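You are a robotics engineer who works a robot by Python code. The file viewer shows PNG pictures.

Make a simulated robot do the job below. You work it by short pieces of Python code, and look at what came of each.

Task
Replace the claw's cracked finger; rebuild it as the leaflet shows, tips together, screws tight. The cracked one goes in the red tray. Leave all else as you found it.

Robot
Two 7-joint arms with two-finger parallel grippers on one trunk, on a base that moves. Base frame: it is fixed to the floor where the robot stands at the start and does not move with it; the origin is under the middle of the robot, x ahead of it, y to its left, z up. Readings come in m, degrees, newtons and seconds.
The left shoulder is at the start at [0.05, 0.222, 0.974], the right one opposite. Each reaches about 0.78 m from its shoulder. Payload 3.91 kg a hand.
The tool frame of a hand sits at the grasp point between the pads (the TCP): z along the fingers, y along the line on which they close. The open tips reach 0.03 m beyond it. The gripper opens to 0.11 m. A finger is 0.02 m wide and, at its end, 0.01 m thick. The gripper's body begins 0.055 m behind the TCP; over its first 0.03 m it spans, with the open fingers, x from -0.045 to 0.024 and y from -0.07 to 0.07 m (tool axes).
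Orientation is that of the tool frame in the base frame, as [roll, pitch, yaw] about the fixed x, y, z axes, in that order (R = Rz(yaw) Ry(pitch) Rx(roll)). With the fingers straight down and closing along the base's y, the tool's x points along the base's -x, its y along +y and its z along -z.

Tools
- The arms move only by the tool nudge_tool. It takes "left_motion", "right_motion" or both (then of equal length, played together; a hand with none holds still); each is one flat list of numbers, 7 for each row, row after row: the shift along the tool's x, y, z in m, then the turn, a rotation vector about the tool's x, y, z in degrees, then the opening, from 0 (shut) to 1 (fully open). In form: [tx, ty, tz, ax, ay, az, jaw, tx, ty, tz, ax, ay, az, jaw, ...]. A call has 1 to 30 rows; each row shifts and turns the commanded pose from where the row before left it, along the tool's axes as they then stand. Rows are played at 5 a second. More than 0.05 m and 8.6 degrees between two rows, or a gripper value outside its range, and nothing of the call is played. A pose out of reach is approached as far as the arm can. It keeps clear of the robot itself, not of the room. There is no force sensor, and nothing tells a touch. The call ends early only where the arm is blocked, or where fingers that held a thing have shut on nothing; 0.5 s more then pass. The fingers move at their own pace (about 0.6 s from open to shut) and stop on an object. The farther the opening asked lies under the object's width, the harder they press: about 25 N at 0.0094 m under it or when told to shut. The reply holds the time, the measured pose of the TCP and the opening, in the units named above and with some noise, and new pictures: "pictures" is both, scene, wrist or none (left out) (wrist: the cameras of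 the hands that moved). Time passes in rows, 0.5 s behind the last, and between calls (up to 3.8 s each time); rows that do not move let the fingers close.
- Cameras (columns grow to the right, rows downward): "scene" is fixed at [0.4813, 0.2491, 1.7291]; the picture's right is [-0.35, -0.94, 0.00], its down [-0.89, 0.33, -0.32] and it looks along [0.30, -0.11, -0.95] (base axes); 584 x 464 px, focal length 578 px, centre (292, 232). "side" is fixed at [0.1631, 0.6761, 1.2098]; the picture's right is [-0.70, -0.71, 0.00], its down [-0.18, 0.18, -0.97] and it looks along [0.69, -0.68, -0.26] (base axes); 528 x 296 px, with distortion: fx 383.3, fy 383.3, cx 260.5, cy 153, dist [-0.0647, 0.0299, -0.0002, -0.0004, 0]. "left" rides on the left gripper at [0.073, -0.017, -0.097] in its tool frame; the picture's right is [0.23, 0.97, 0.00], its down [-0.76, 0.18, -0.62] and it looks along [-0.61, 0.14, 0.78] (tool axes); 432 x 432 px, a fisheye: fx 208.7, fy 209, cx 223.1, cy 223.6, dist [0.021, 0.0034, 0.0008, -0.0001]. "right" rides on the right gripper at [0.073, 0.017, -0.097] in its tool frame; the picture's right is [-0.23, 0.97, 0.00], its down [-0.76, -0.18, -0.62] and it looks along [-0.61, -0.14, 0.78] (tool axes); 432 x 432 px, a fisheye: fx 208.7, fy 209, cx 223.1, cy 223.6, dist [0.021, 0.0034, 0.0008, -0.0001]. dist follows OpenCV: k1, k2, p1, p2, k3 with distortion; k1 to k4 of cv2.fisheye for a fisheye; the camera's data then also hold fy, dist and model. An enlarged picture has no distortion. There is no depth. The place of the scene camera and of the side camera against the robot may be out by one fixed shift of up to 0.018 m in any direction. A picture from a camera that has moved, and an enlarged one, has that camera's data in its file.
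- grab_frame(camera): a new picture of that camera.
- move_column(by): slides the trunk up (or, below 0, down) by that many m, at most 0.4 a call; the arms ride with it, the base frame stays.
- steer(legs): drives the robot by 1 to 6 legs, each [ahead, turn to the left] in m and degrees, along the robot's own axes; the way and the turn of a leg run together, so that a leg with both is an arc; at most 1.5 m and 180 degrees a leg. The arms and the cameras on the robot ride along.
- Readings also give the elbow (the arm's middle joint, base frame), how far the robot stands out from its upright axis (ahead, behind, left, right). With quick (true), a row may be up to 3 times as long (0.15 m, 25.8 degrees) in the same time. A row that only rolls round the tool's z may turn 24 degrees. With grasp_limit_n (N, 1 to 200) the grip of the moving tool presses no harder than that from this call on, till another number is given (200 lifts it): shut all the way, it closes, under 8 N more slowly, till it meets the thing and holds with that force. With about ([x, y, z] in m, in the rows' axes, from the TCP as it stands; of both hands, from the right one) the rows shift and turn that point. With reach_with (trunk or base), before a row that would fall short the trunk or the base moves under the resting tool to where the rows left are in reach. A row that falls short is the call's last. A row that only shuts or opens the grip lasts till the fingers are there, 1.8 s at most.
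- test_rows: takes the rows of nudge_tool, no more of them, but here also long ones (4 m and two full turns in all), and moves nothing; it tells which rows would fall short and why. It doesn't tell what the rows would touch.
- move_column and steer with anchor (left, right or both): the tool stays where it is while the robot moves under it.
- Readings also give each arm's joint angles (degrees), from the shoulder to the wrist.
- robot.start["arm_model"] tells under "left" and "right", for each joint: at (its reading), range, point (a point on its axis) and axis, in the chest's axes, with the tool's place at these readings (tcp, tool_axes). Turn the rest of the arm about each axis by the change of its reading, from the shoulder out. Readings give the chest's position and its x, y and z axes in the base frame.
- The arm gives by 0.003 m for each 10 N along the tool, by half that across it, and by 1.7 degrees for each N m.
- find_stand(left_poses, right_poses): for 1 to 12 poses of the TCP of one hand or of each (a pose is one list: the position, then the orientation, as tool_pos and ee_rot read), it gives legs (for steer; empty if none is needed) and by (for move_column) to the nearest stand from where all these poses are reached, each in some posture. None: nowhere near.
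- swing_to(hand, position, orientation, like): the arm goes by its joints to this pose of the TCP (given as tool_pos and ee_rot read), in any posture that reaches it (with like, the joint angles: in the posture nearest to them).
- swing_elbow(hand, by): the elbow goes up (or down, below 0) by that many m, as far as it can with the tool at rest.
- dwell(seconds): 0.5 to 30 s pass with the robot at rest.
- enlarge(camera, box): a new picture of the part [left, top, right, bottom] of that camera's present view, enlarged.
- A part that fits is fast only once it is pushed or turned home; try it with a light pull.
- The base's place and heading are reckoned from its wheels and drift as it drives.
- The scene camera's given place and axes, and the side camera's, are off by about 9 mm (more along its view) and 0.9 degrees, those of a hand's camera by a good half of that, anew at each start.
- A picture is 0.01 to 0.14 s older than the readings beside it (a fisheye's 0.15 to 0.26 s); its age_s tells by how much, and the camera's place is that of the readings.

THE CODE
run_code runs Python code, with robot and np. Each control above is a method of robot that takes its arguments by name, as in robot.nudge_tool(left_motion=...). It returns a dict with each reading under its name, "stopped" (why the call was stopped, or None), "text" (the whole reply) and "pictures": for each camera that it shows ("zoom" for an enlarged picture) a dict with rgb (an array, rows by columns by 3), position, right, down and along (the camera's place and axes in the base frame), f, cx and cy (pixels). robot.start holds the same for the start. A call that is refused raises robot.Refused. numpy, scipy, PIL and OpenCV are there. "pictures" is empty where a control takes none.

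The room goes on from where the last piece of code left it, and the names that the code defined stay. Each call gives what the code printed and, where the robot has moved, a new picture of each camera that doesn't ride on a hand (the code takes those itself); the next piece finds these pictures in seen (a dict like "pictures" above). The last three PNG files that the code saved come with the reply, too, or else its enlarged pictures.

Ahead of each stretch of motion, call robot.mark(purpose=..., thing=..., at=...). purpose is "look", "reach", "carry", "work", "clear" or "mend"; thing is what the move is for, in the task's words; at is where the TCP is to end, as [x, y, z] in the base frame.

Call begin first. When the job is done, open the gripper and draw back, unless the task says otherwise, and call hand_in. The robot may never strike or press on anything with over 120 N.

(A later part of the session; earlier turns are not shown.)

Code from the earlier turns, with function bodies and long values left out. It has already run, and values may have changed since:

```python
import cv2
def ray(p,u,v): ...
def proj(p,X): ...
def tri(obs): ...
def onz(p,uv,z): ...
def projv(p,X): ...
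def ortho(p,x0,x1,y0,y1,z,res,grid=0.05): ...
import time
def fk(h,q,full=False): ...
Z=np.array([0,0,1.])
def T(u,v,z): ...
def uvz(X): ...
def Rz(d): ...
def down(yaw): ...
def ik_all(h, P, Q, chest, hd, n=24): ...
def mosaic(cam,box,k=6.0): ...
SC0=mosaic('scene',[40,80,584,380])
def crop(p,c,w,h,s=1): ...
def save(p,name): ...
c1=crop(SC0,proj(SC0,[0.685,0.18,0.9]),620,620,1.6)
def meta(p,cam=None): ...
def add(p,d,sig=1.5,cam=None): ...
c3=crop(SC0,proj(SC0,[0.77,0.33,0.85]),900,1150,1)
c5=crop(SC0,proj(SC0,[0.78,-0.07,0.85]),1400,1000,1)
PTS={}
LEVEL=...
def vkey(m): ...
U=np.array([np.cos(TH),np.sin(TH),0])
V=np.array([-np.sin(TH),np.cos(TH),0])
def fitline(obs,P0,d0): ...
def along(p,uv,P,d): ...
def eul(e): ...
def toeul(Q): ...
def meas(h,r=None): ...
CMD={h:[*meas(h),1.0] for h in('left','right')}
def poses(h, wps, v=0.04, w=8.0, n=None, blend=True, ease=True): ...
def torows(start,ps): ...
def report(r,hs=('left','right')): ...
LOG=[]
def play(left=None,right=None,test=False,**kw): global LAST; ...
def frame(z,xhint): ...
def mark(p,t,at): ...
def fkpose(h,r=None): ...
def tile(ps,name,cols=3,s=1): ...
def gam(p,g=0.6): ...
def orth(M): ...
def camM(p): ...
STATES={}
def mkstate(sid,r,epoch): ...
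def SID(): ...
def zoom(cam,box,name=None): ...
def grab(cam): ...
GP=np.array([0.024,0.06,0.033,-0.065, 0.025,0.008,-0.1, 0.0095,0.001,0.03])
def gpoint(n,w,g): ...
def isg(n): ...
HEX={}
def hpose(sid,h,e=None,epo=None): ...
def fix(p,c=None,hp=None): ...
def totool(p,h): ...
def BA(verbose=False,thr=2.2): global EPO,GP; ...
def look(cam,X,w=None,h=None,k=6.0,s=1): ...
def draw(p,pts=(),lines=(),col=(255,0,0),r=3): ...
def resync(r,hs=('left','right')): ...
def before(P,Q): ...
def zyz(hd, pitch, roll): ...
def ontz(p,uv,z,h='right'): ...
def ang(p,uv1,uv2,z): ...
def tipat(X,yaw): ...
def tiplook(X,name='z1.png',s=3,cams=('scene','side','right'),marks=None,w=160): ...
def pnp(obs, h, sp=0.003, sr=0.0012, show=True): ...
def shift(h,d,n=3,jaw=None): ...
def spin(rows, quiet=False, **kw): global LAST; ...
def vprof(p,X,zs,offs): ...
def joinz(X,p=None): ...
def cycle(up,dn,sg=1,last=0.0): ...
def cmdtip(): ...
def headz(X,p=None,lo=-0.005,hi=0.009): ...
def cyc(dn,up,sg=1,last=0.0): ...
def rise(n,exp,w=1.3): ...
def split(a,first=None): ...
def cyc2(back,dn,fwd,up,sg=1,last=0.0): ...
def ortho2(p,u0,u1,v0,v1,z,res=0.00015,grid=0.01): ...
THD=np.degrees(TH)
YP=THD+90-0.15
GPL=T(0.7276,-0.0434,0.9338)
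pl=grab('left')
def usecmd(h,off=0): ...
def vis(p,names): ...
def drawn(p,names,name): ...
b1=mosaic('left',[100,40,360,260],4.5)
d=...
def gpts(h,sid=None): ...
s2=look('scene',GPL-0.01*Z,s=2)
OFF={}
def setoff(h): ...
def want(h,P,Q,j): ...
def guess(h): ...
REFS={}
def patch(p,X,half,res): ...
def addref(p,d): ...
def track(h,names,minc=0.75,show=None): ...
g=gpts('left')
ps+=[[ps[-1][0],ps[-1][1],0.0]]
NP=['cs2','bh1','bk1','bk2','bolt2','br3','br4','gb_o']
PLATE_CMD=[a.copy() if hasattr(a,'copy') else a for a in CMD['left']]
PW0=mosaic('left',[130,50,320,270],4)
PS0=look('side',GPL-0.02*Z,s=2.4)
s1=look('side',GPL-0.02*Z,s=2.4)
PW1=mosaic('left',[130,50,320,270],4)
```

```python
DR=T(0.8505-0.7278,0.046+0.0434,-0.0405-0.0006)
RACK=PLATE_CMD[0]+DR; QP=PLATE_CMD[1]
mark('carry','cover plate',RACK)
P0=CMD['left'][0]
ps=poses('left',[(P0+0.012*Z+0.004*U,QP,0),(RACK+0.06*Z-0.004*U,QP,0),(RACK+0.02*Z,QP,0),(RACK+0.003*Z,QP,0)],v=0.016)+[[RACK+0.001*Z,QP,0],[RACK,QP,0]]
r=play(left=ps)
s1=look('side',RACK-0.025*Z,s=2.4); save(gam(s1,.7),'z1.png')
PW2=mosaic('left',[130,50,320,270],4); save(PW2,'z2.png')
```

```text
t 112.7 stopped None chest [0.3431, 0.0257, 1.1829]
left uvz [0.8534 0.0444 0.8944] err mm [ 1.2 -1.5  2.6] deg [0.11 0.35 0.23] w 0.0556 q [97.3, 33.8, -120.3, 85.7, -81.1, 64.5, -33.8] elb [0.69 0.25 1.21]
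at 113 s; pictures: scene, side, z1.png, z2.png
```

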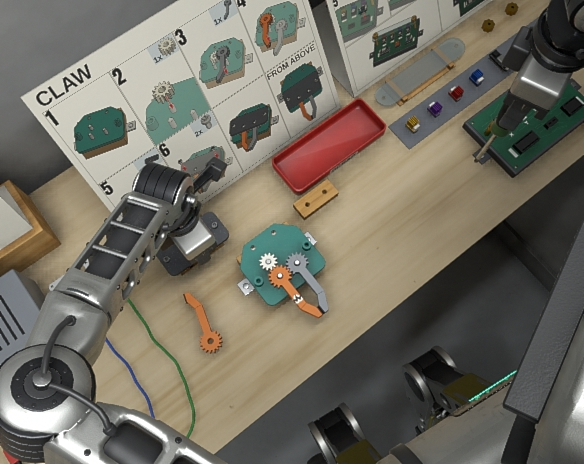

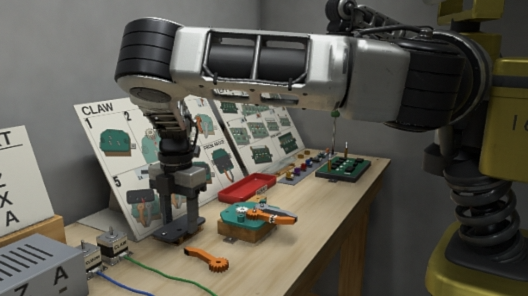

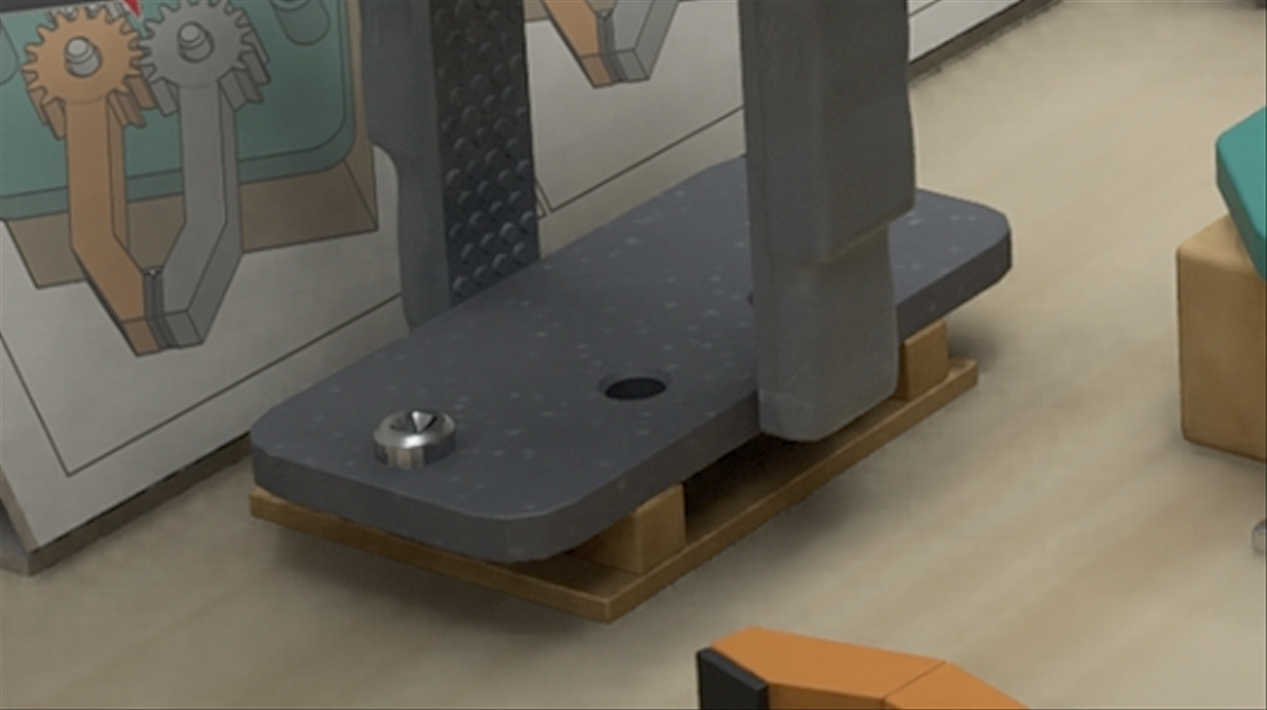

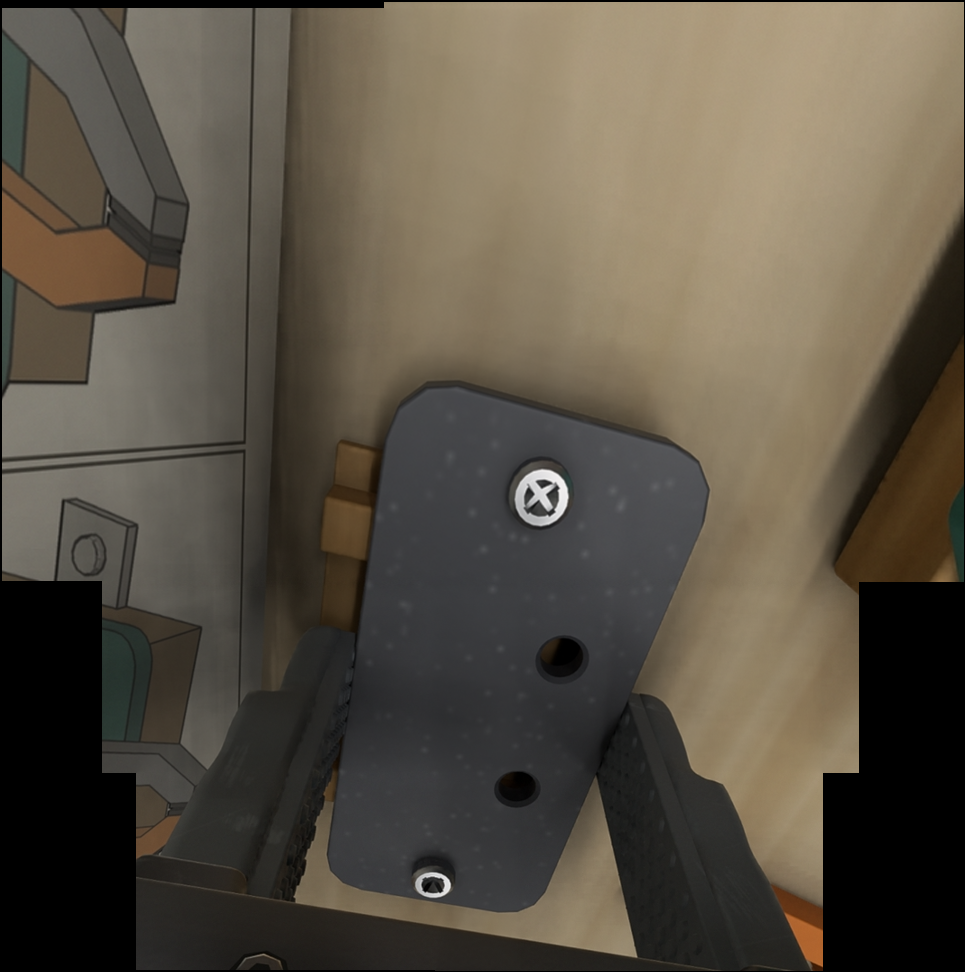

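```python
XA=onz(fix(s1),(414,421),0.8737); s2=look('scene',XA); s2=crop(s2,proj(fix(s2),XA),200,200,3); save(draw(s2,[XA]),'z3.png')
OPEN0=look('scene',T(0.70,-0.043,0.90),115,115); OPENS0=look('side',T(0.70,-0.043,0.895),s=2.4)
ZF=PTS['ob_o'][2]
ortho2(OPEN0,.625,.77,-.105,.02,ZF,0.00012).save('z1.png'); save(gam(OPENS0,.8),'z2.png')
```

```text
at 113 s; pictures: z3.png, z1.png, z2.png
```

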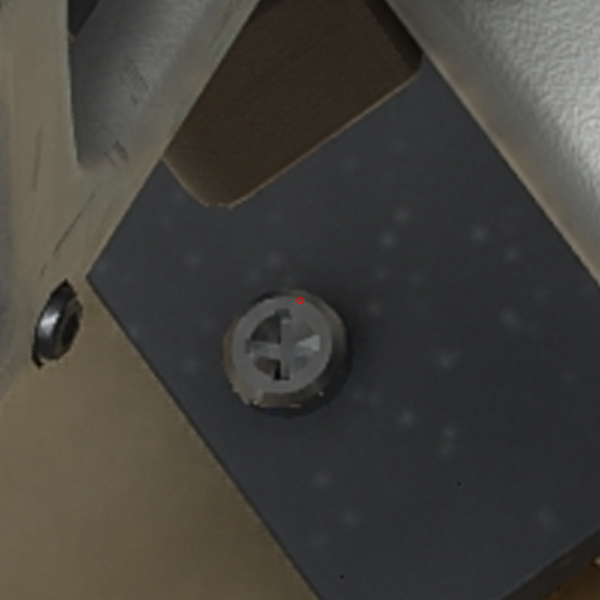

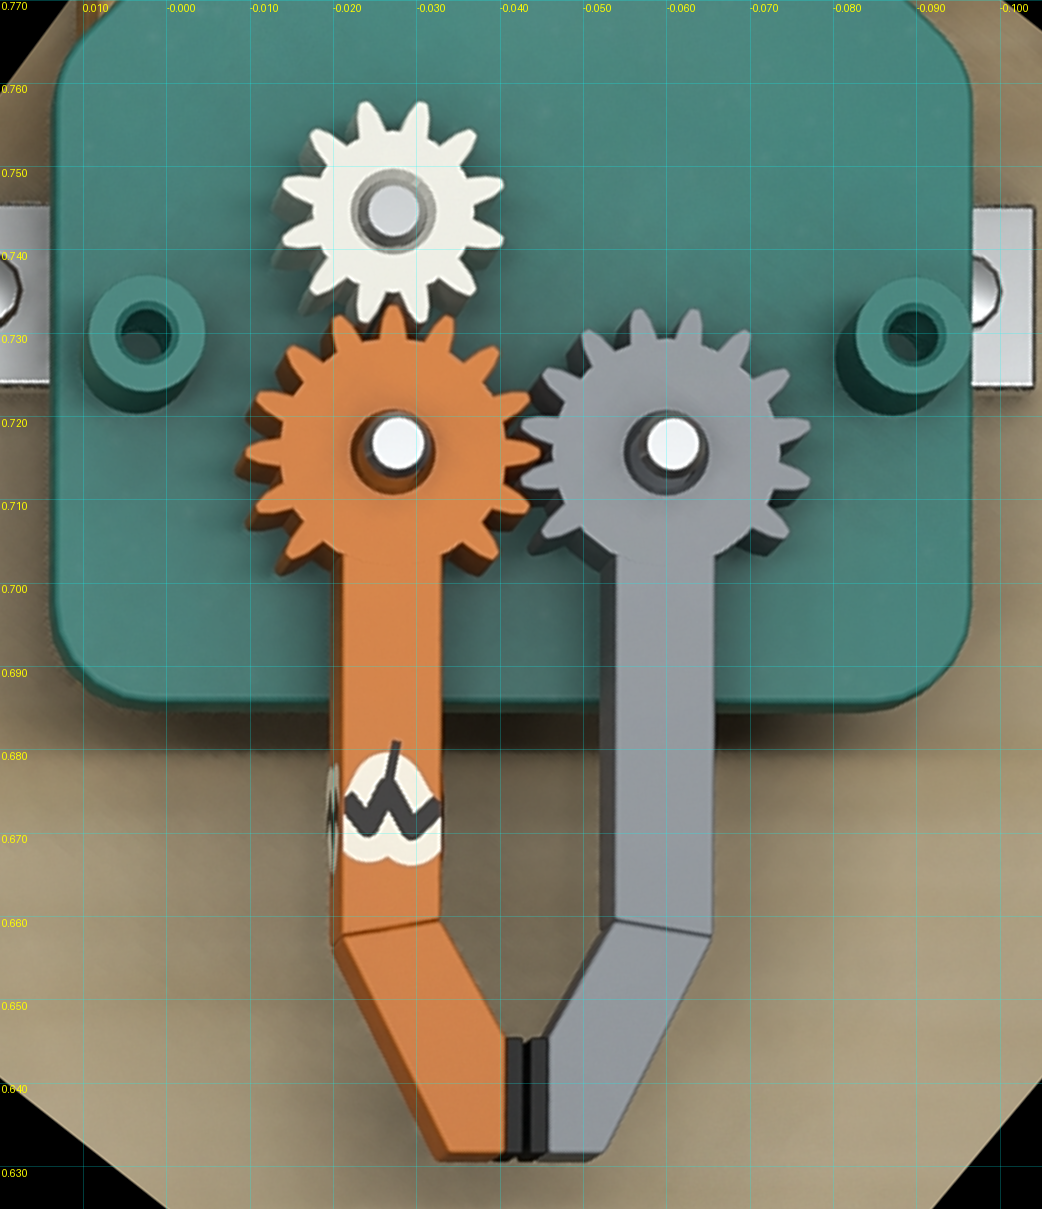

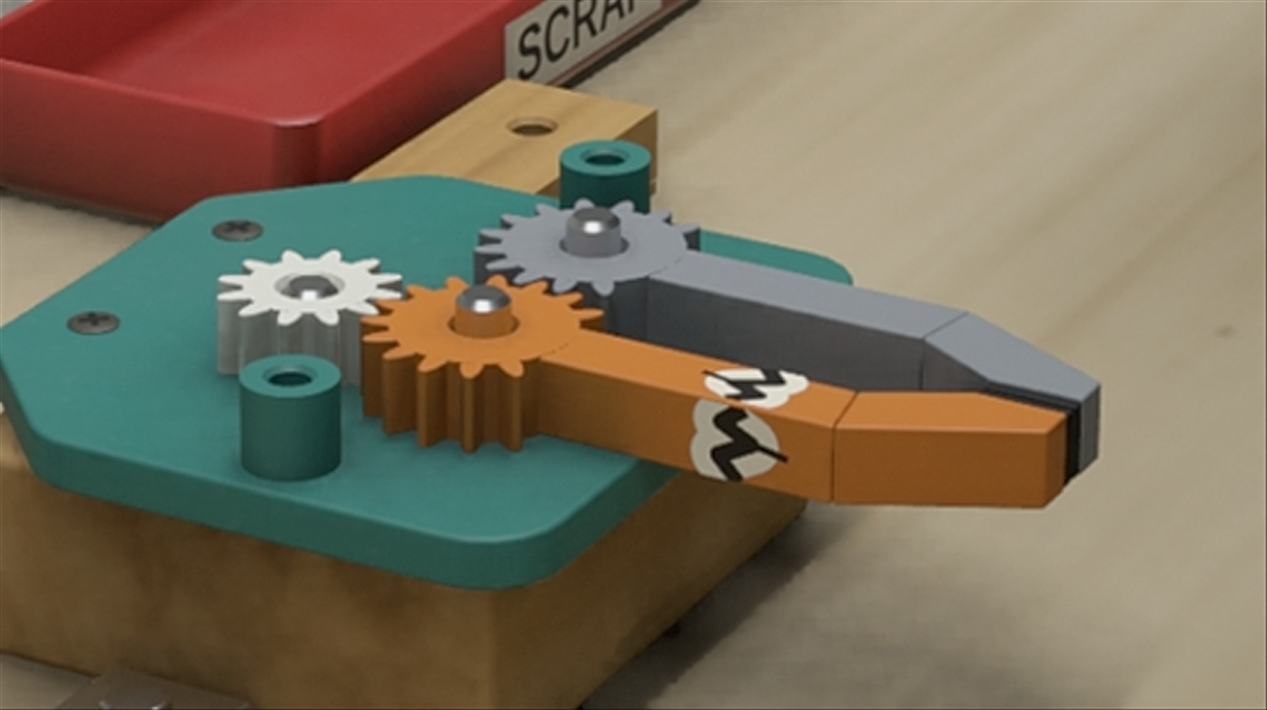

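```python
X,e=tri([(fix(s1),(414,421)),(fix(s2),(284,348))]); print('screw on rack',uvz(X),e)
def o2p(p,c,r,u1,v1,z,res): return proj(fix(p),T(u1-r*res,v1-c*res,z))
dO={n:o2p(OPEN0,*cr,.77,.02,ZF,.00012) for n,cr in dict(postA=(146.5,333),postB=(913.5,335),pin1=(398,443.5),pin2=(673,444),pin0=(393,210.5),hub1=(392.5,451.5),hub2=(666.5,452.5),hub0=(393.5,210.5)).items()}
dS=dict(postA=(290,375),postB=(605,157),pin1=(483,293),pin2=(594,215),pin0=(312,285),hub1=(483,322),hub2=(594,244),hub0=(311,286))
for n in dO:
    PTS[n],e=tri([(fix(OPEN0),dO[n]),(fix(OPENS0),dS[n])]); print(n,uvz(PTS[n]),e)
add(OPEN0,dO,0.8); add(OPENS0,dS,2.5); add(OPENS0,dict(cs2=(237,229),bh2=(533,126),bk3=(657,110),bk4=(509,80)),2.5)
LEVEL+=[['postA','postB'],['pin1','pin2']]; LEVEL[2]+=['hub0','hub1','hub2']
addref(OPEN0,dO)
ortho2(SC0,.68,.80,.08,.14,PTS['spare'][2],0.00012).save('z1.png')
ortho2(SC0,.78,.92,-.34,-.10,0.8755,0.0002).save('z2.png')
print('tray rim',uvz(tri([(fix(OPENS0),(297,124)),(fix(c5),(30,572))])[0]))
```

```text
screw on rack [0.852  0.0918 0.8761] [0.07, 0.07]
postA [0.7296 0.0026 0.9033] [0.05, 0.05]
postB [ 0.7294 -0.0893  0.9031] [0.06, 0.06]
pin1 [ 0.7156 -0.027   0.9072] [0.01, 0.01]
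pin2 [ 0.7155 -0.0598  0.9071] [0.08, 0.08]
pin0 [ 0.7443 -0.0272  0.9025] [0.27, 0.27]
hub1 [ 0.7156 -0.0269  0.9028] [0.0, 0.0]
hub2 [ 0.7155 -0.0598  0.9026] [0.05, 0.05]
hub0 [ 0.7444 -0.0272  0.9023] [0.2, 0.2]
tray rim [ 0.8167 -0.1409  0.8742]
at 113 s; pictures: z1.png, z2.png
```

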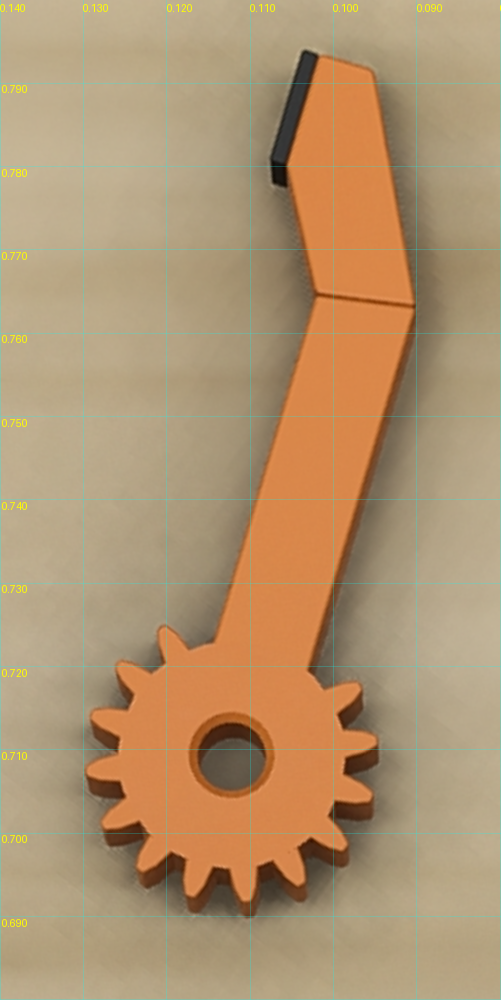

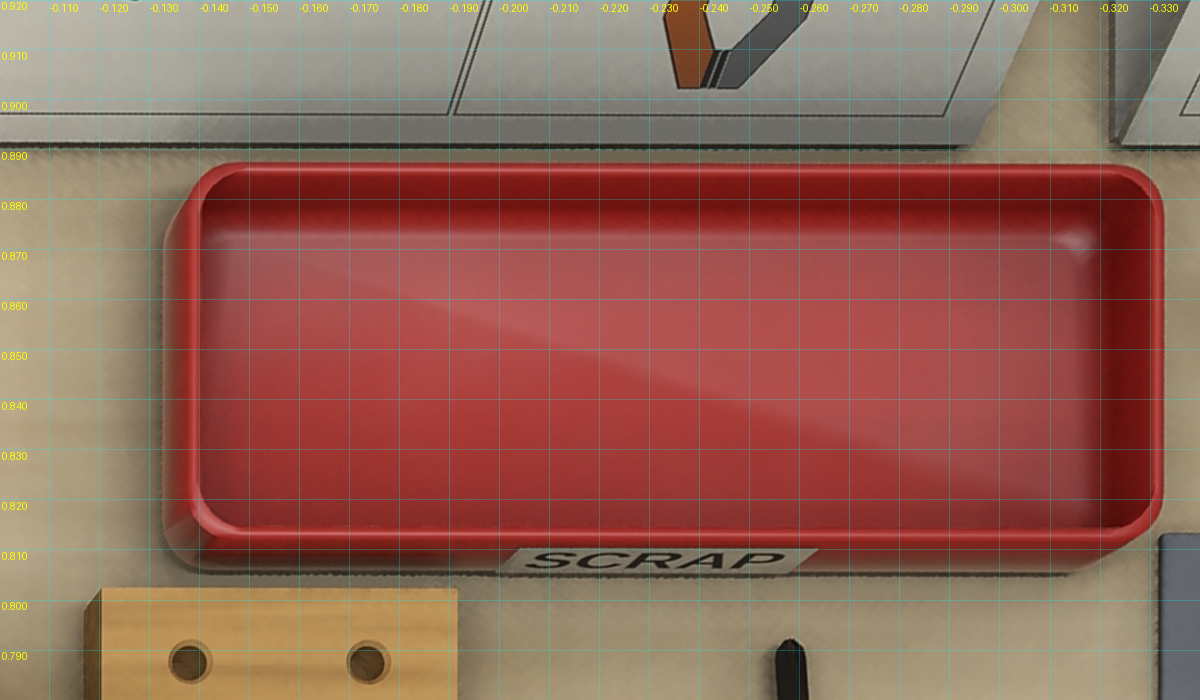

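```python
LEVEL[2]=LEVEL[2][:-3]; LEVEL+=[['hub0','hub1','hub2']]; ZF=0.9027
OFF['left']=(T(-0.0017,0.0003,0.0002),OFF['left'][1])
mark('clear','cover plate',RACK+0.03*Z)
r=play(left=[[RACK,QP,0.59],[RACK+0.004*Z,QP,0.59],[RACK+0.015*Z,QP,0.59],[RACK+0.03*Z,QP,0.59]])
YF=THD+180
GF=T(0.7156-0.029,-0.0269,0.9222)
mark('reach','cracked finger',GF)
ps=poses('left',[want('left',RACK+0.07*Z-0.035*U-0.012*V,down(YP+18),0.5),want('left',GF+0.045*Z+0.01*U,down(YF-5),0.22),want('left',GF+0.018*Z,down(YF),0.2)],v=0.025)
r=play(left=ps)
NF=['cs1','cs2','postA','postB','hub0','bk1','bk2','bh1']
ob=track('left',NF); print(uvz(GF))
b1=mosaic('left',[100,40,360,260],4.5); drawn(b1,NF+['pin1','pin2','hub1','hub2','rk3','br1','br3'],'z1.png')
s1=look('side',GF-0.02*Z,s=2.4); g=gpts('left'); save(draw(gam(s1,.7),g.values(),r=2),'z2.png')
```

```text
t 114.2 stopped None chest [0.3445, 0.0271, 1.1826]
left uvz [0.8547 0.0463 0.9214] err mm [ 2.5  0.4 -0.4] deg [0.11 0.35 0.23] w 0.0644 q [100.2, 35.0, -119.0, 87.5, -79.8, 67.6, -33.7] elb [0.69 0.26 1.22]
t 117.6 stopped None chest [0.3445, 0.0271, 1.1824]
left uvz [ 0.6875 -0.0266  0.9412] err mm [-0.8  0.6  1.2] deg [ 0.11 -0.05 -0.22] w 0.0215 q [111.2, 28.1, -123.7, 121.9, -85.6, 60.9, 95.0] elb [0.69 0.23 1.27]
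cs1 0.96; cs2 0.91; postA 0.93; postB 0.96; hub0 0.81; bk1 0.55; bk2 0.69; bh1 0.97; 
true-cmd mm [-2.37  1.23  1.14] rot vs cmd deg [ 0.14 -0.03 -0.13] res [-0.8 -0.  -0.8 -0.8  0.1  0.7  0.8 -0.1  0.9 -0.3  0.1  0.9]
true [ 0.6859 -0.026   0.9411] tilt [0.28 0.03] yaw-TH 179.75
[ 0.6866 -0.0269  0.9222]
{'cs1': (825, 314), 'cs2': (1058, 390), 'postA': (605, 636), 'postB': (1065, 751), 'hub0': (787, 585), 'bk1': (1373, 313), 'bk2': (1257, 508), 'bh1': (1390, 443), 'pin1': (744, 756), 'pin2': (902, 793), 'hub1': (742, 748), 'hub2': (897, 785), 'br1': (528, 414), 'br3': (1138, 591)}
at 118 s; pictures: scene, side, z1.png, z2.png
```

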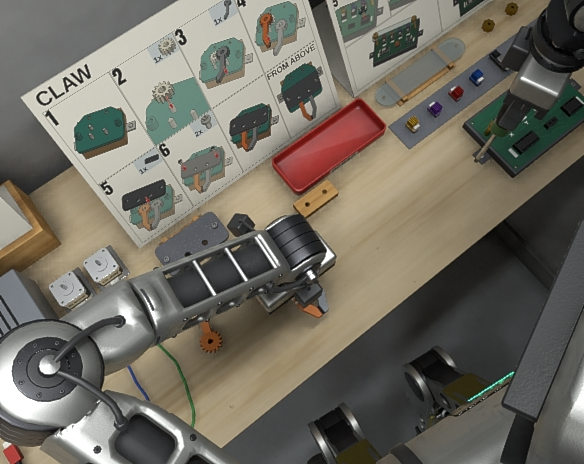

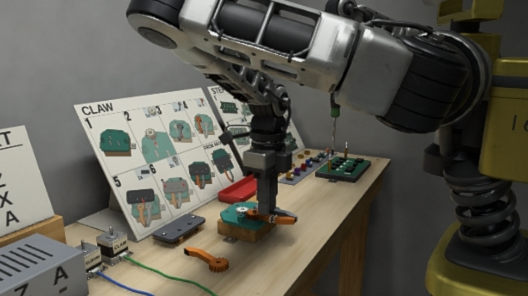

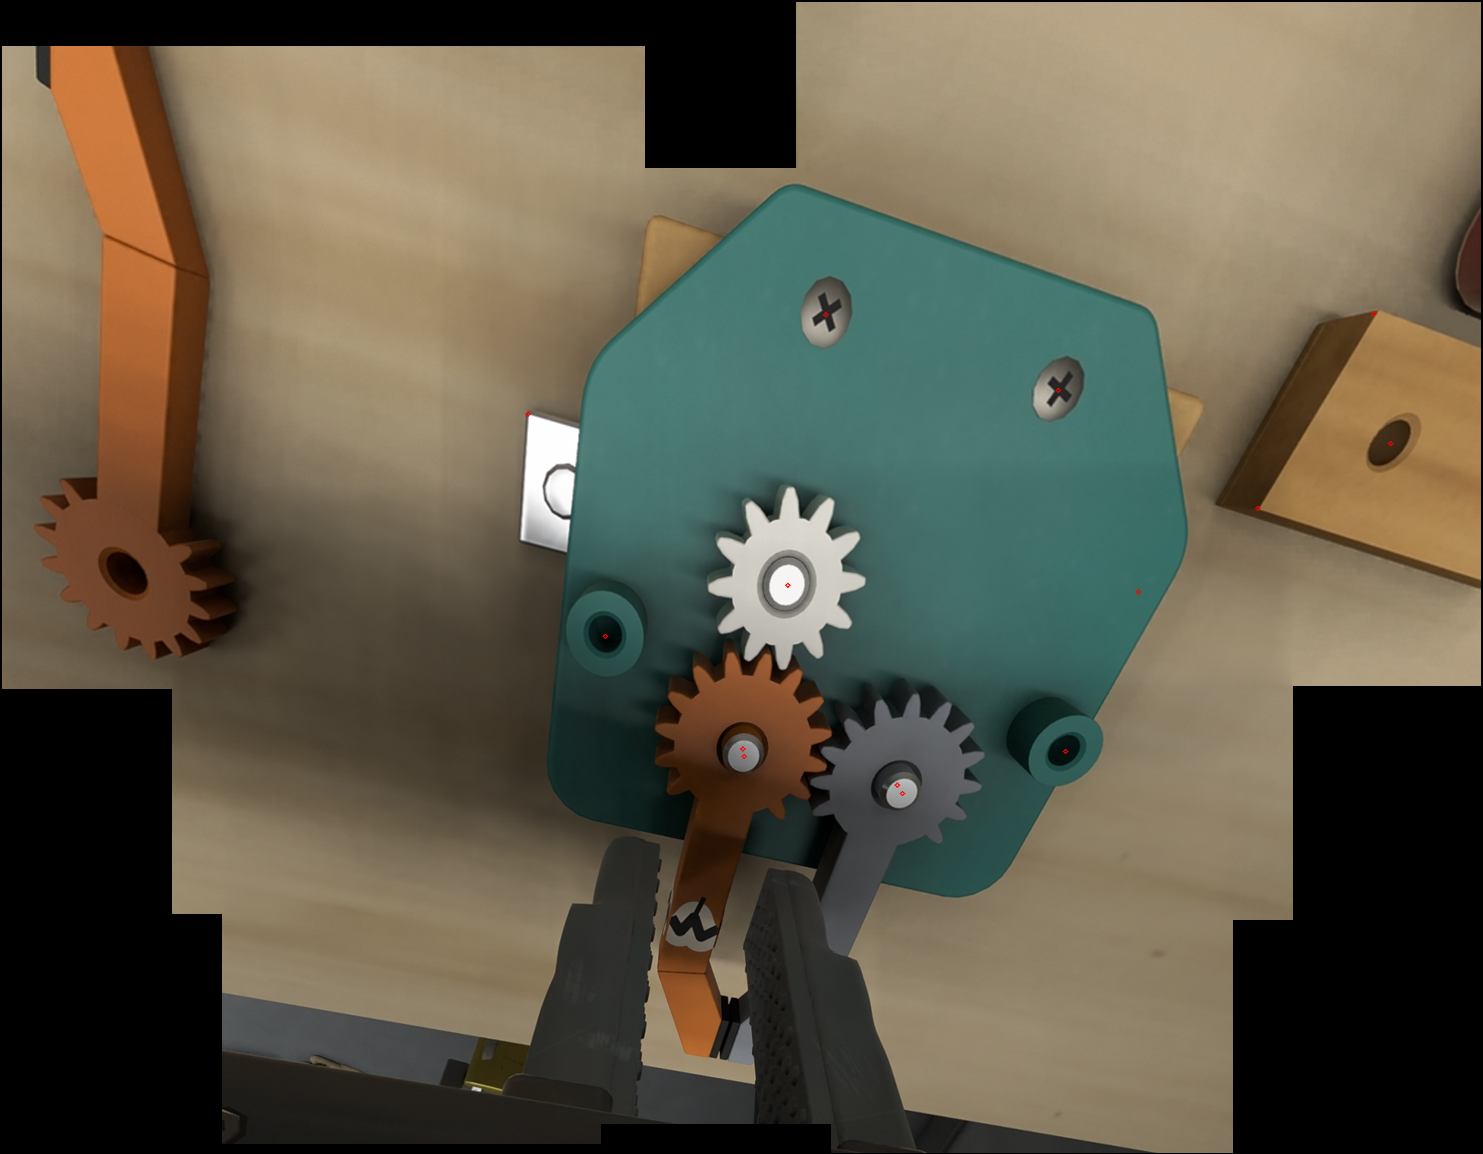

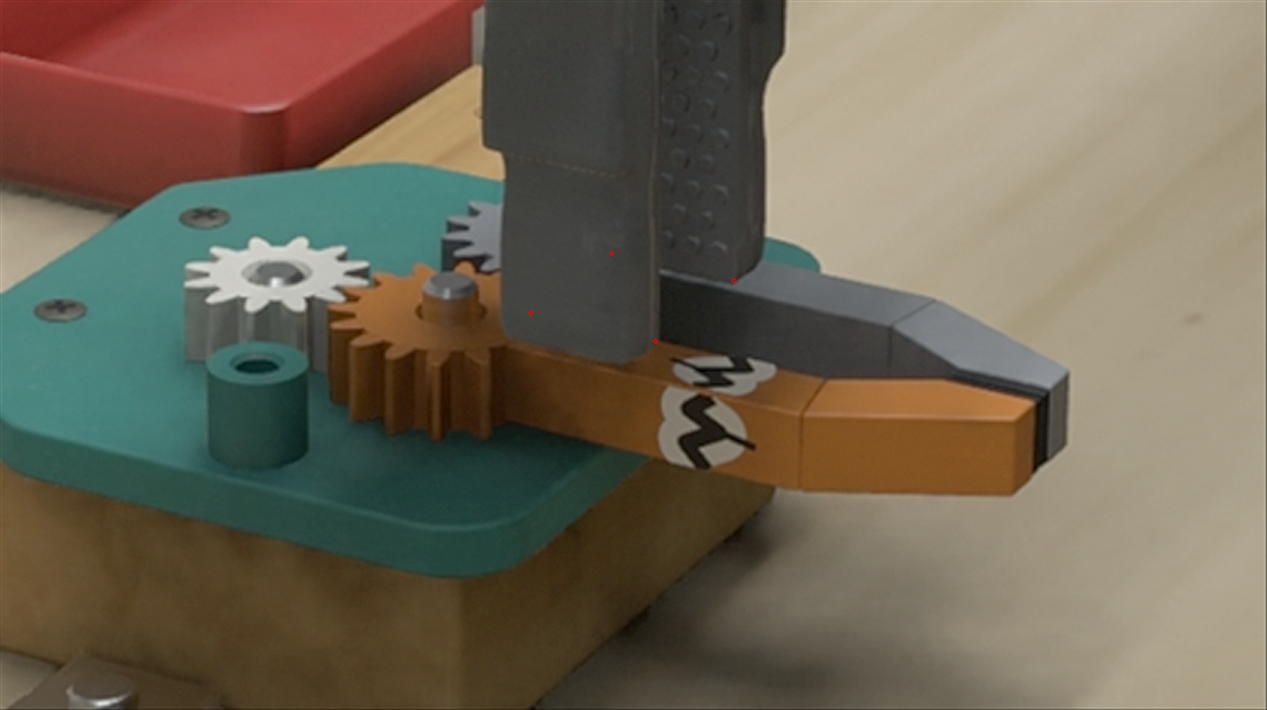

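```python
d=dict(cs1=(826,312),cs2=(1058,388),postA=(605.5,633),postB=(1065.5,750),pin0=(787,585),hub0=(787.5,584),pin1=(743.5,755),pin2=(901.5,793),bk1=(1378,310),bk2=(1258,507),bh1=(1393,442),br1=(527,413),br2=(521,540),spare=(122,573),sp_i=(104,235),sp_o=(177,266))
add(b1,d,1.3); WOPEN=b1
t0=time.time(); BA(['A','B','postA','postB','pin1','pin2','hub1','hub2','spare','cs1','knot']); print(time.time()-t0)
addref(b1,d); pnp([(b1,d)],'left'); setoff('left')
GF=PTS['hub1']-0.029*U+0.0195*Z
r=play(left=poses('left',[want('left',GF,down(YF),0.2)],v=0.008))
NF=['cs1','cs2','postA','postB','pin2','bk1','bk2','bh1','br1']
ob=track('left',NF); print(uvz(GF))
s1=look('side',GF-0.02*Z,s=2.4); g=gpts('left'); save(draw(gam(s1,.7),g.values(),r=2),'z2.png')
```

```text
cost 77.8 686 GP [ 0.0235  0.0459  0.0252 -0.0642  0.0248  0.0064 -0.0882  0.0096  0.001   0.0298] EPO [ 0.     -0.0002 -0.0006 -0.0002  0.     -0.0006]
scene [  4.3 -14.4 -12.4] [-0.37  0.08  0.52] sd [1.3 1.6 1.6] [0.1  0.08 0.07]
side [-6.9 -7.  -0.2] [0.16 0.07 0.04] sd [1.2 1.2 1.5] [0.08 0.08 0.08]
left [-1.2  2.  -2.4] [ 0.03 -0.43 -0.19] sd [0.1 0.3 0.4] [0.1  0.07 0.05]
right [ 6.4 -2.   4.2] [-0.43  0.04 -0.16] sd [0.1 0.3 0.4] [0.07 0.04 0.05]
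(1, 'right') [ 0.7 -0.1 -0.5  0.  -0.  -0.7]
(2, 'right') [-0.7  0.  -0.2 -0.   0.1  0.3]
(4, 'right') [-0.2  0.1 -0.1 -0.   0.   0. ]
(6, 'left') [ 0.1 -0.   0.  -0.1 -0.   0.2]
(6, 'right') [-0.   0.1  0.1 -0.4  0.1 -0.4]
(7, 'right') [ 0.   0.2  0.   0.2 -0.2  0.3]
(23, 'left') [-0.  -0.2  0.2  0.3  0.  -0.6]
(29, 'left') [-0.2 -0.  -0.3 -0.1  0.   0.7]
res right 1 bk3 [-4.6  3.5]
res right 1 br4 [3.7 0.1]
res left 23 rk3 [-4.   1.1]
A [0.7297 0.0026 0.9139] [0.4 0.4 0.5]
B [ 0.7294 -0.0894  0.9139] [0.4 0.4 0.5]
postA [0.7296 0.0026 0.9029] [0.4 0.3 0.6]
postB [ 0.7293 -0.0893  0.9029] [0.4 0.4 0.6]
pin1 [ 0.7154 -0.0269  0.907 ] [0.4 0.4 0.6]
pin2 [ 0.7153 -0.0597  0.907 ] [0.4 0.4 0.6]
hub1 [ 0.7154 -0.0269  0.9024] [0.4 0.4 0.6]
hub2 [ 0.7153 -0.0597  0.9024] [0.4 0.4 0.6]
spare [0.7093 0.1126 0.862 ] [0.4 0.4 0.6]
cs1 [ 0.7794 -0.0234  0.8907] [0.4 0.3 0.6]
knot [ 0.6652 -0.1863  0.8505] [0.4 0.5 0.6]
3.506819486618042
true-cmd mm [-2.58  1.26  0.85] rot vs cmd deg [ 0.13 -0.07 -0.1 ] res [ 0.1 -0.1  0.6  0.3 -0.5  0.9 -0.   0.5 -0.2 -0.8 -0.4 -0.3  0.   0.3  0.4 -0.3 -0.5 -0.4  0.5  0.2 -0.5  0.  -0.1 -0.4  0.6  0.3  1.9  0.3  0.1
 -0.3 -1.5  0. ]
t 118.8 stopped None chest [0.3445, 0.027, 1.1824]
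left uvz [ 0.6887 -0.0272  0.9219] err mm [-0.3  1.   0.8] deg [-0.16 -0.17  0.25] w 0.0215 q [108.4, 27.4, -125.0, 120.6, -88.4, 59.0, 96.1] elb [0.7  0.22 1.26]
cs1 0.99; cs2 1.0; postA 0.99; postB 1.0; pin2 0.98; bk1 0.99; bk2 1.0; bh1 1.0; br1 1.0; 
true-cmd mm [-2.05  1.62  0.96] rot vs cmd deg [-0.19 -0.1   0.18] res [ 0.2 -0.2  0.3 -0.1 -0.7  0.8  0.3  0.1  0.2 -0.6 -0.4  0.1  0.1  0.  -0.1  0.4  0.2 -0.5]
true [ 0.687  -0.0265  0.9221] tilt [ 0.03 -0.33] yaw-TH 180.29
[ 0.6864 -0.0269  0.9219]
at 119 s; pictures: scene, side, z2.png
```

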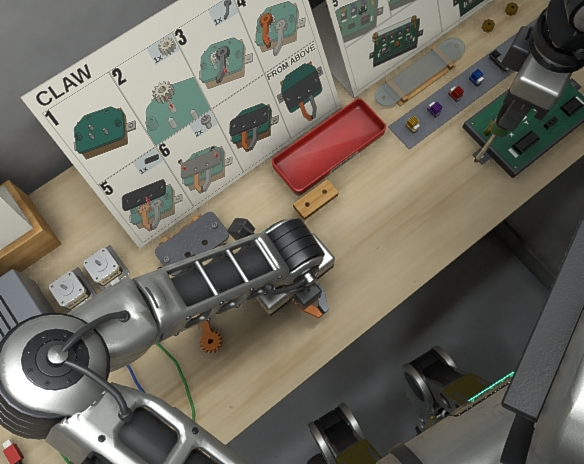

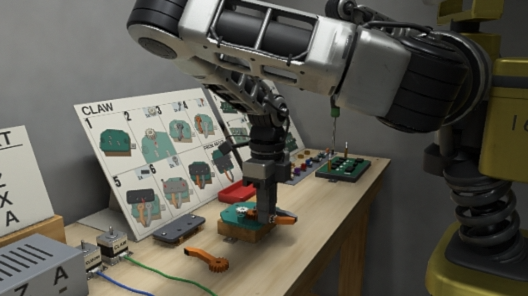

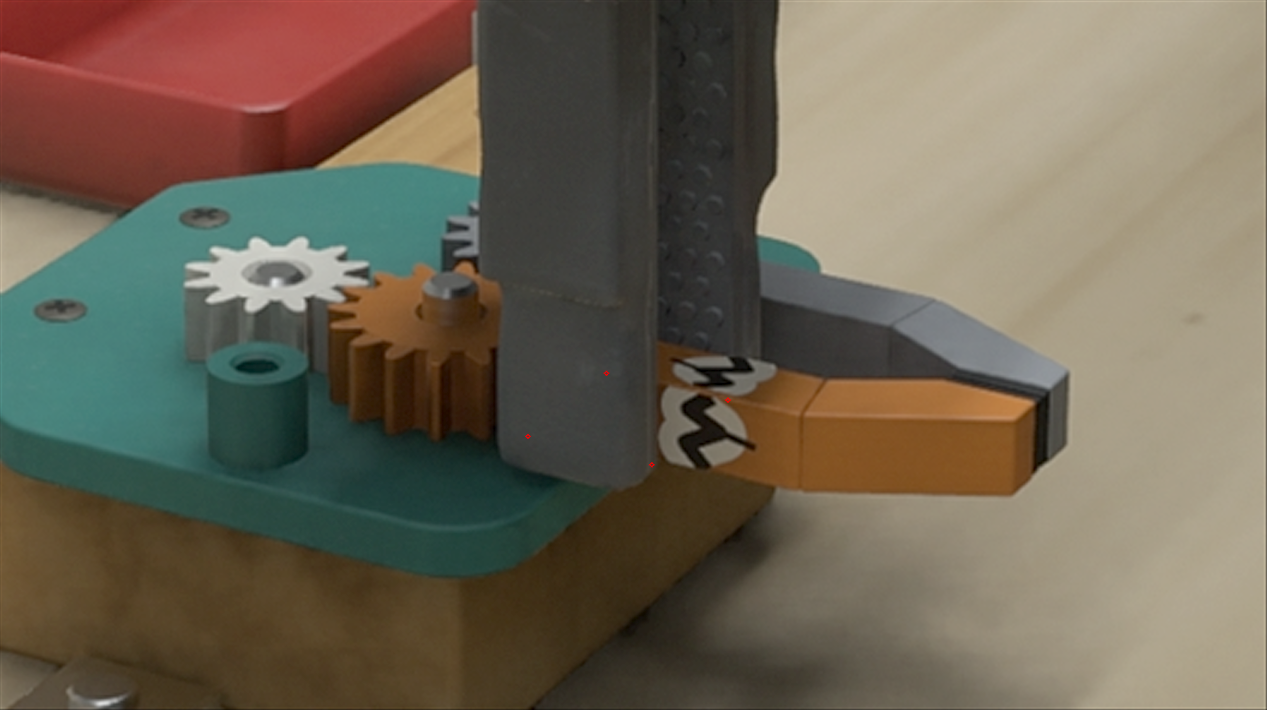

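```python
sv=list(CMD['left'])
CMD['left']=list(PLATE_CMD); pnp([(PW0,dict(cs2=(258,535),bolt2=(469,322),br3=(426,254),br4=(532,284),bk1=(153,116),bk2=(327,168)))],'left')
CMD['left'][0]=PLATE_CMD[0]+0.012*Z; pnp([(PW1,dict(cs2=(276,519),bolt2=(474,320),br3=(434,256),br4=(534,284),bk1=(181,127),bk2=(344,175)))],'left')
CMD['left']=sv; print(PW0['rgb'].shape)
r=play(left=[[sv[0],sv[1],0.14],[sv[0],sv[1],0.0]])
ob=track('left',NF); FING_CMD=list(CMD['left']); FING_TRUE=hpose(SID(),'left')
FW0=mosaic('left',[150,70,300,260],5); ortho2(FW0,.625,.77,-.105,.02,ZF,0.00012).save('z1.png')
```

```text
true-cmd mm [-1.86  0.31  0.51] rot vs cmd deg [0.07 0.28 0.15] res [-0.2  0.4 -0.1  0.6 -0.5 -2.1  0.3  1.4  1.9 -0.8 -1.2  0.3]
true-cmd mm [-0.81  0.41 -0.32] rot vs cmd deg [0.04 0.26 0.18] res [-0.1  0.9  0.5 -0.2 -0.3 -2.8 -0.1  0.9  2.5 -0.6 -2.9  0.8]
(972, 965, 3)
t 119.8 stopped None chest [0.3444, 0.0271, 1.1824]
left uvz [ 0.6886 -0.027   0.922 ] err mm [-0.4  1.1  0.9] deg [-0.16 -0.17  0.35] w 0.0108 q [108.4, 27.3, -125.0, 120.6, -88.4, 59.1, 96.2] elb [0.7  0.22 1.26]
cs1 0.99; cs2 1.0; postA 1.0; postB 1.0; pin2 0.98; bk1 0.99; bk2 1.0; bh1 0.99; br1 1.0; 
true-cmd mm [-2.57  0.95  0.33] rot vs cmd deg [-0.14 -0.13  0.21] res [ 0.2 -0.1  0.3  0.1 -0.7  0.7 -0.  -0.   0.2 -0.5 -0.6  0.2  0.3 -0.1  0.1  0.3  0.2 -0.8]
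true [ 0.6865 -0.0272  0.9214] tilt [ 0.06 -0.28] yaw-TH 180.32
at 120 s; pictures: scene, side, z1.png
```

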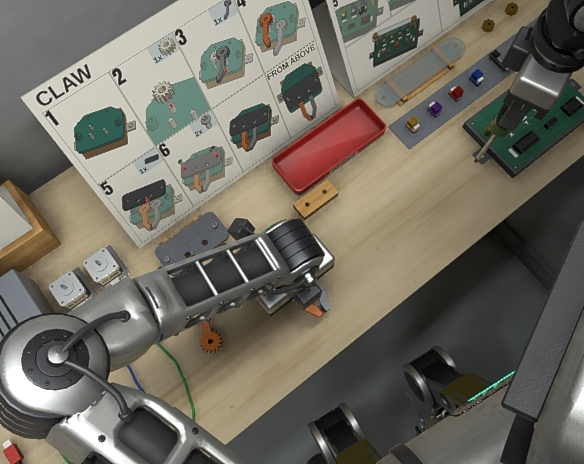

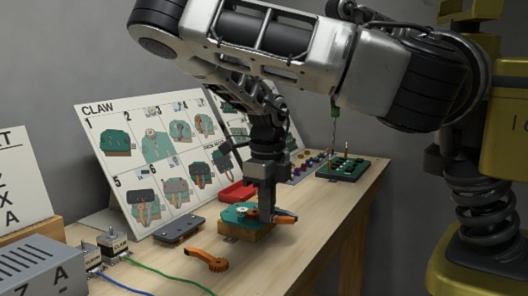

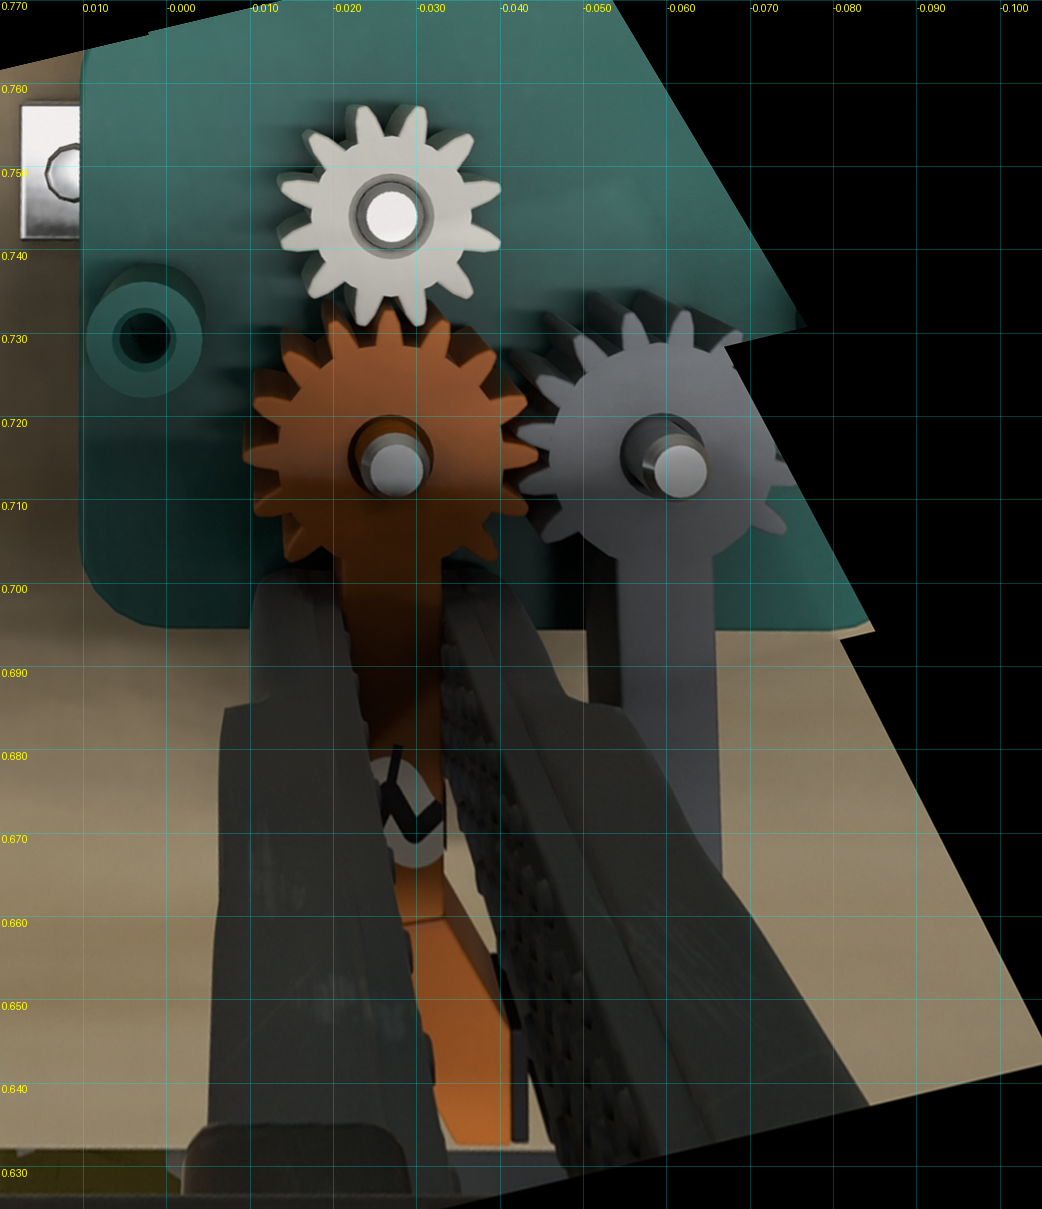

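```python
P0,Q0,_=CMD['left']
mark('carry','cracked finger',P0+0.024*Z)
r=play(left=[[P0+z*Z+min(1,z/0.004)*T(-0.0004,0.0002,0),Q0,0] for z in(.001,.003,.006,.009,.012,.016,.020,.024,.024)])
ob=track('left',NF)
FW1=mosaic('left',[150,70,330,260],5); ortho2(FW1,.625,.77,-.105,.02,ZF,0.00012).save('z1.png')
s1=look('side',GF-0.012*Z,s=2.4); save(gam(s1,.7),'z2.png')
```

```text
t 121.7 stopped None chest [0.3444, 0.0271, 1.1824]
left uvz [ 0.6886 -0.0288  0.9447] err mm [-0.  -0.9 -0.4] deg [-0.07  0.03  0.05] w 0.0108 q [111.0, 28.5, -122.6, 121.3, -84.4, 61.7, 94.2] elb [0.69 0.23 1.27]
cs1 0.99; cs2 0.99; postA 0.99; postB 0.99; pin2 0.99; bk1 1.0; bk2 1.0; bh1 0.99; br1 1.0; 
true-cmd mm [-1.88 -0.99 -2.82] rot vs cmd deg [-0.05  0.08 -0.18] res [ 0.4 -0.1  0.4  0.1 -0.5  0.9 -0.1  0.   0.  -0.8 -0.2 -0.3  0.   0.4 -0.3  0.8  0.1 -1.2]
true [ 0.6867 -0.0289  0.9423] tilt [-0.15 -0.18] yaw-TH 179.92
at 122 s; pictures: scene, side, z1.png, z2.png
```

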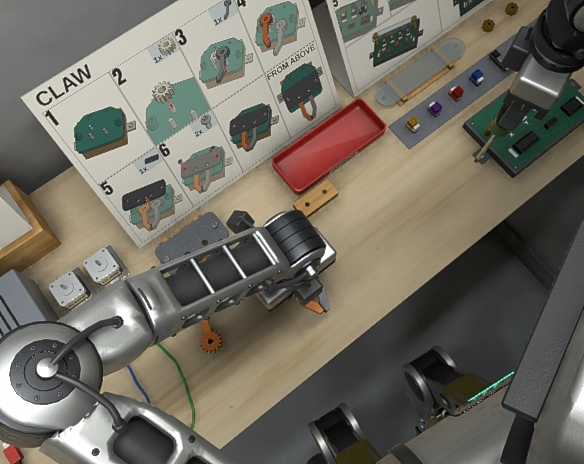

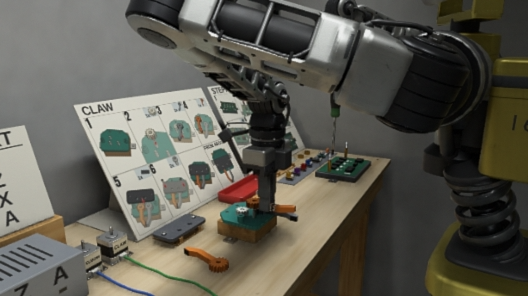

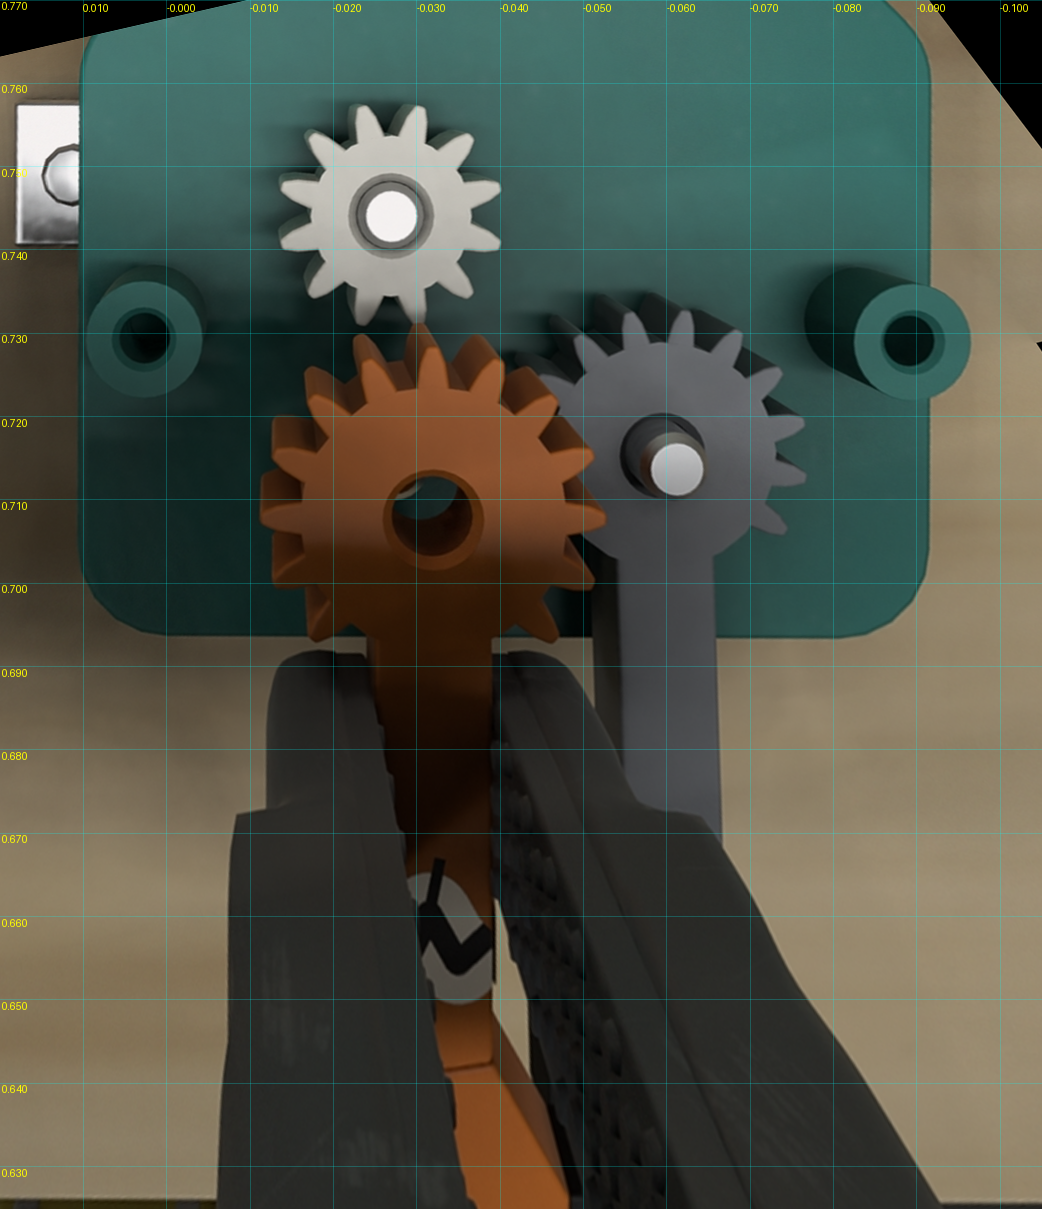

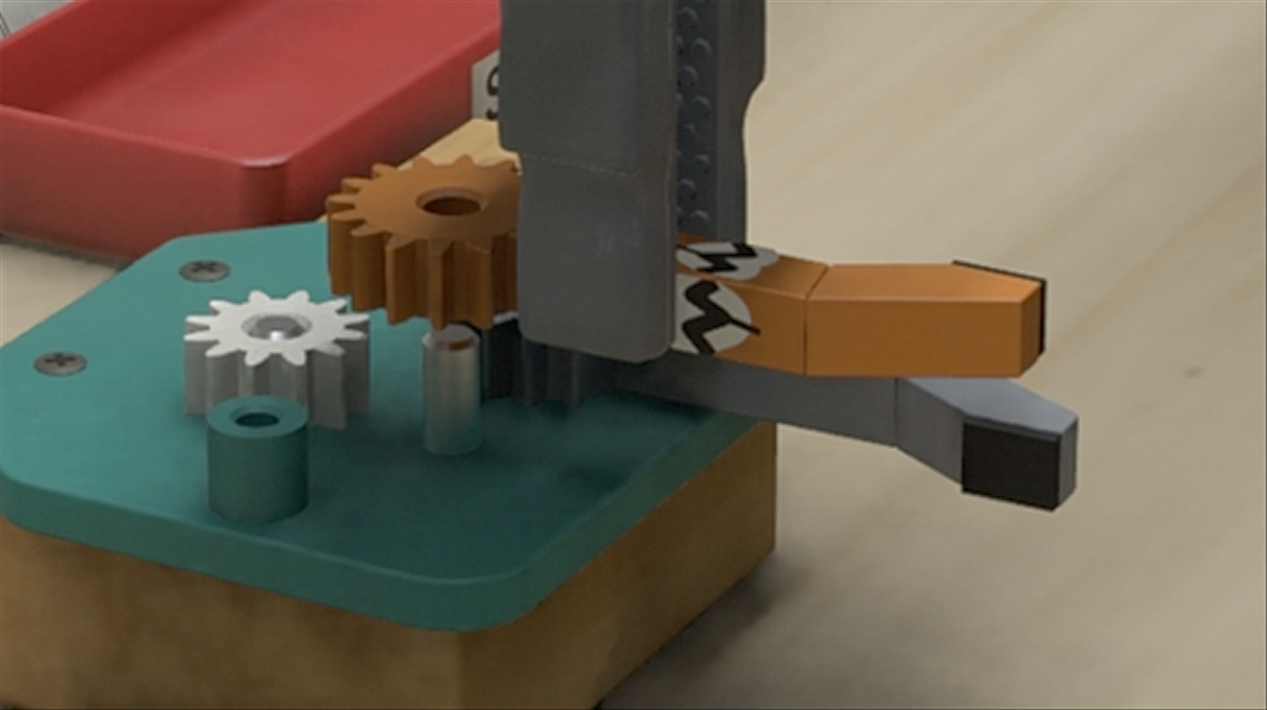

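```python
OFF['left']=(T(-0.0015,0.0005,0.0003),OFF['left'][1])
GT=T(0.847,-0.208,0.8865)
mark('carry','cracked finger',GT)
P0=CMD['left'][0]
ps=poses('left',[(P0+0.022*Z+0.004*U-0.004*V,CMD['left'][1]@Rz(3),0),want('left',GT+0.06*Z-0.008*U+0.008*V,down(YP+6),0),want('left',GT+0.025*Z,down(YP),0),want('left',GT,down(YP),0)],v=0.02)
play(left=ps,test=True)
```

```text
18 rows: every row is in reach
at 122 s; pictures: scene, side
```

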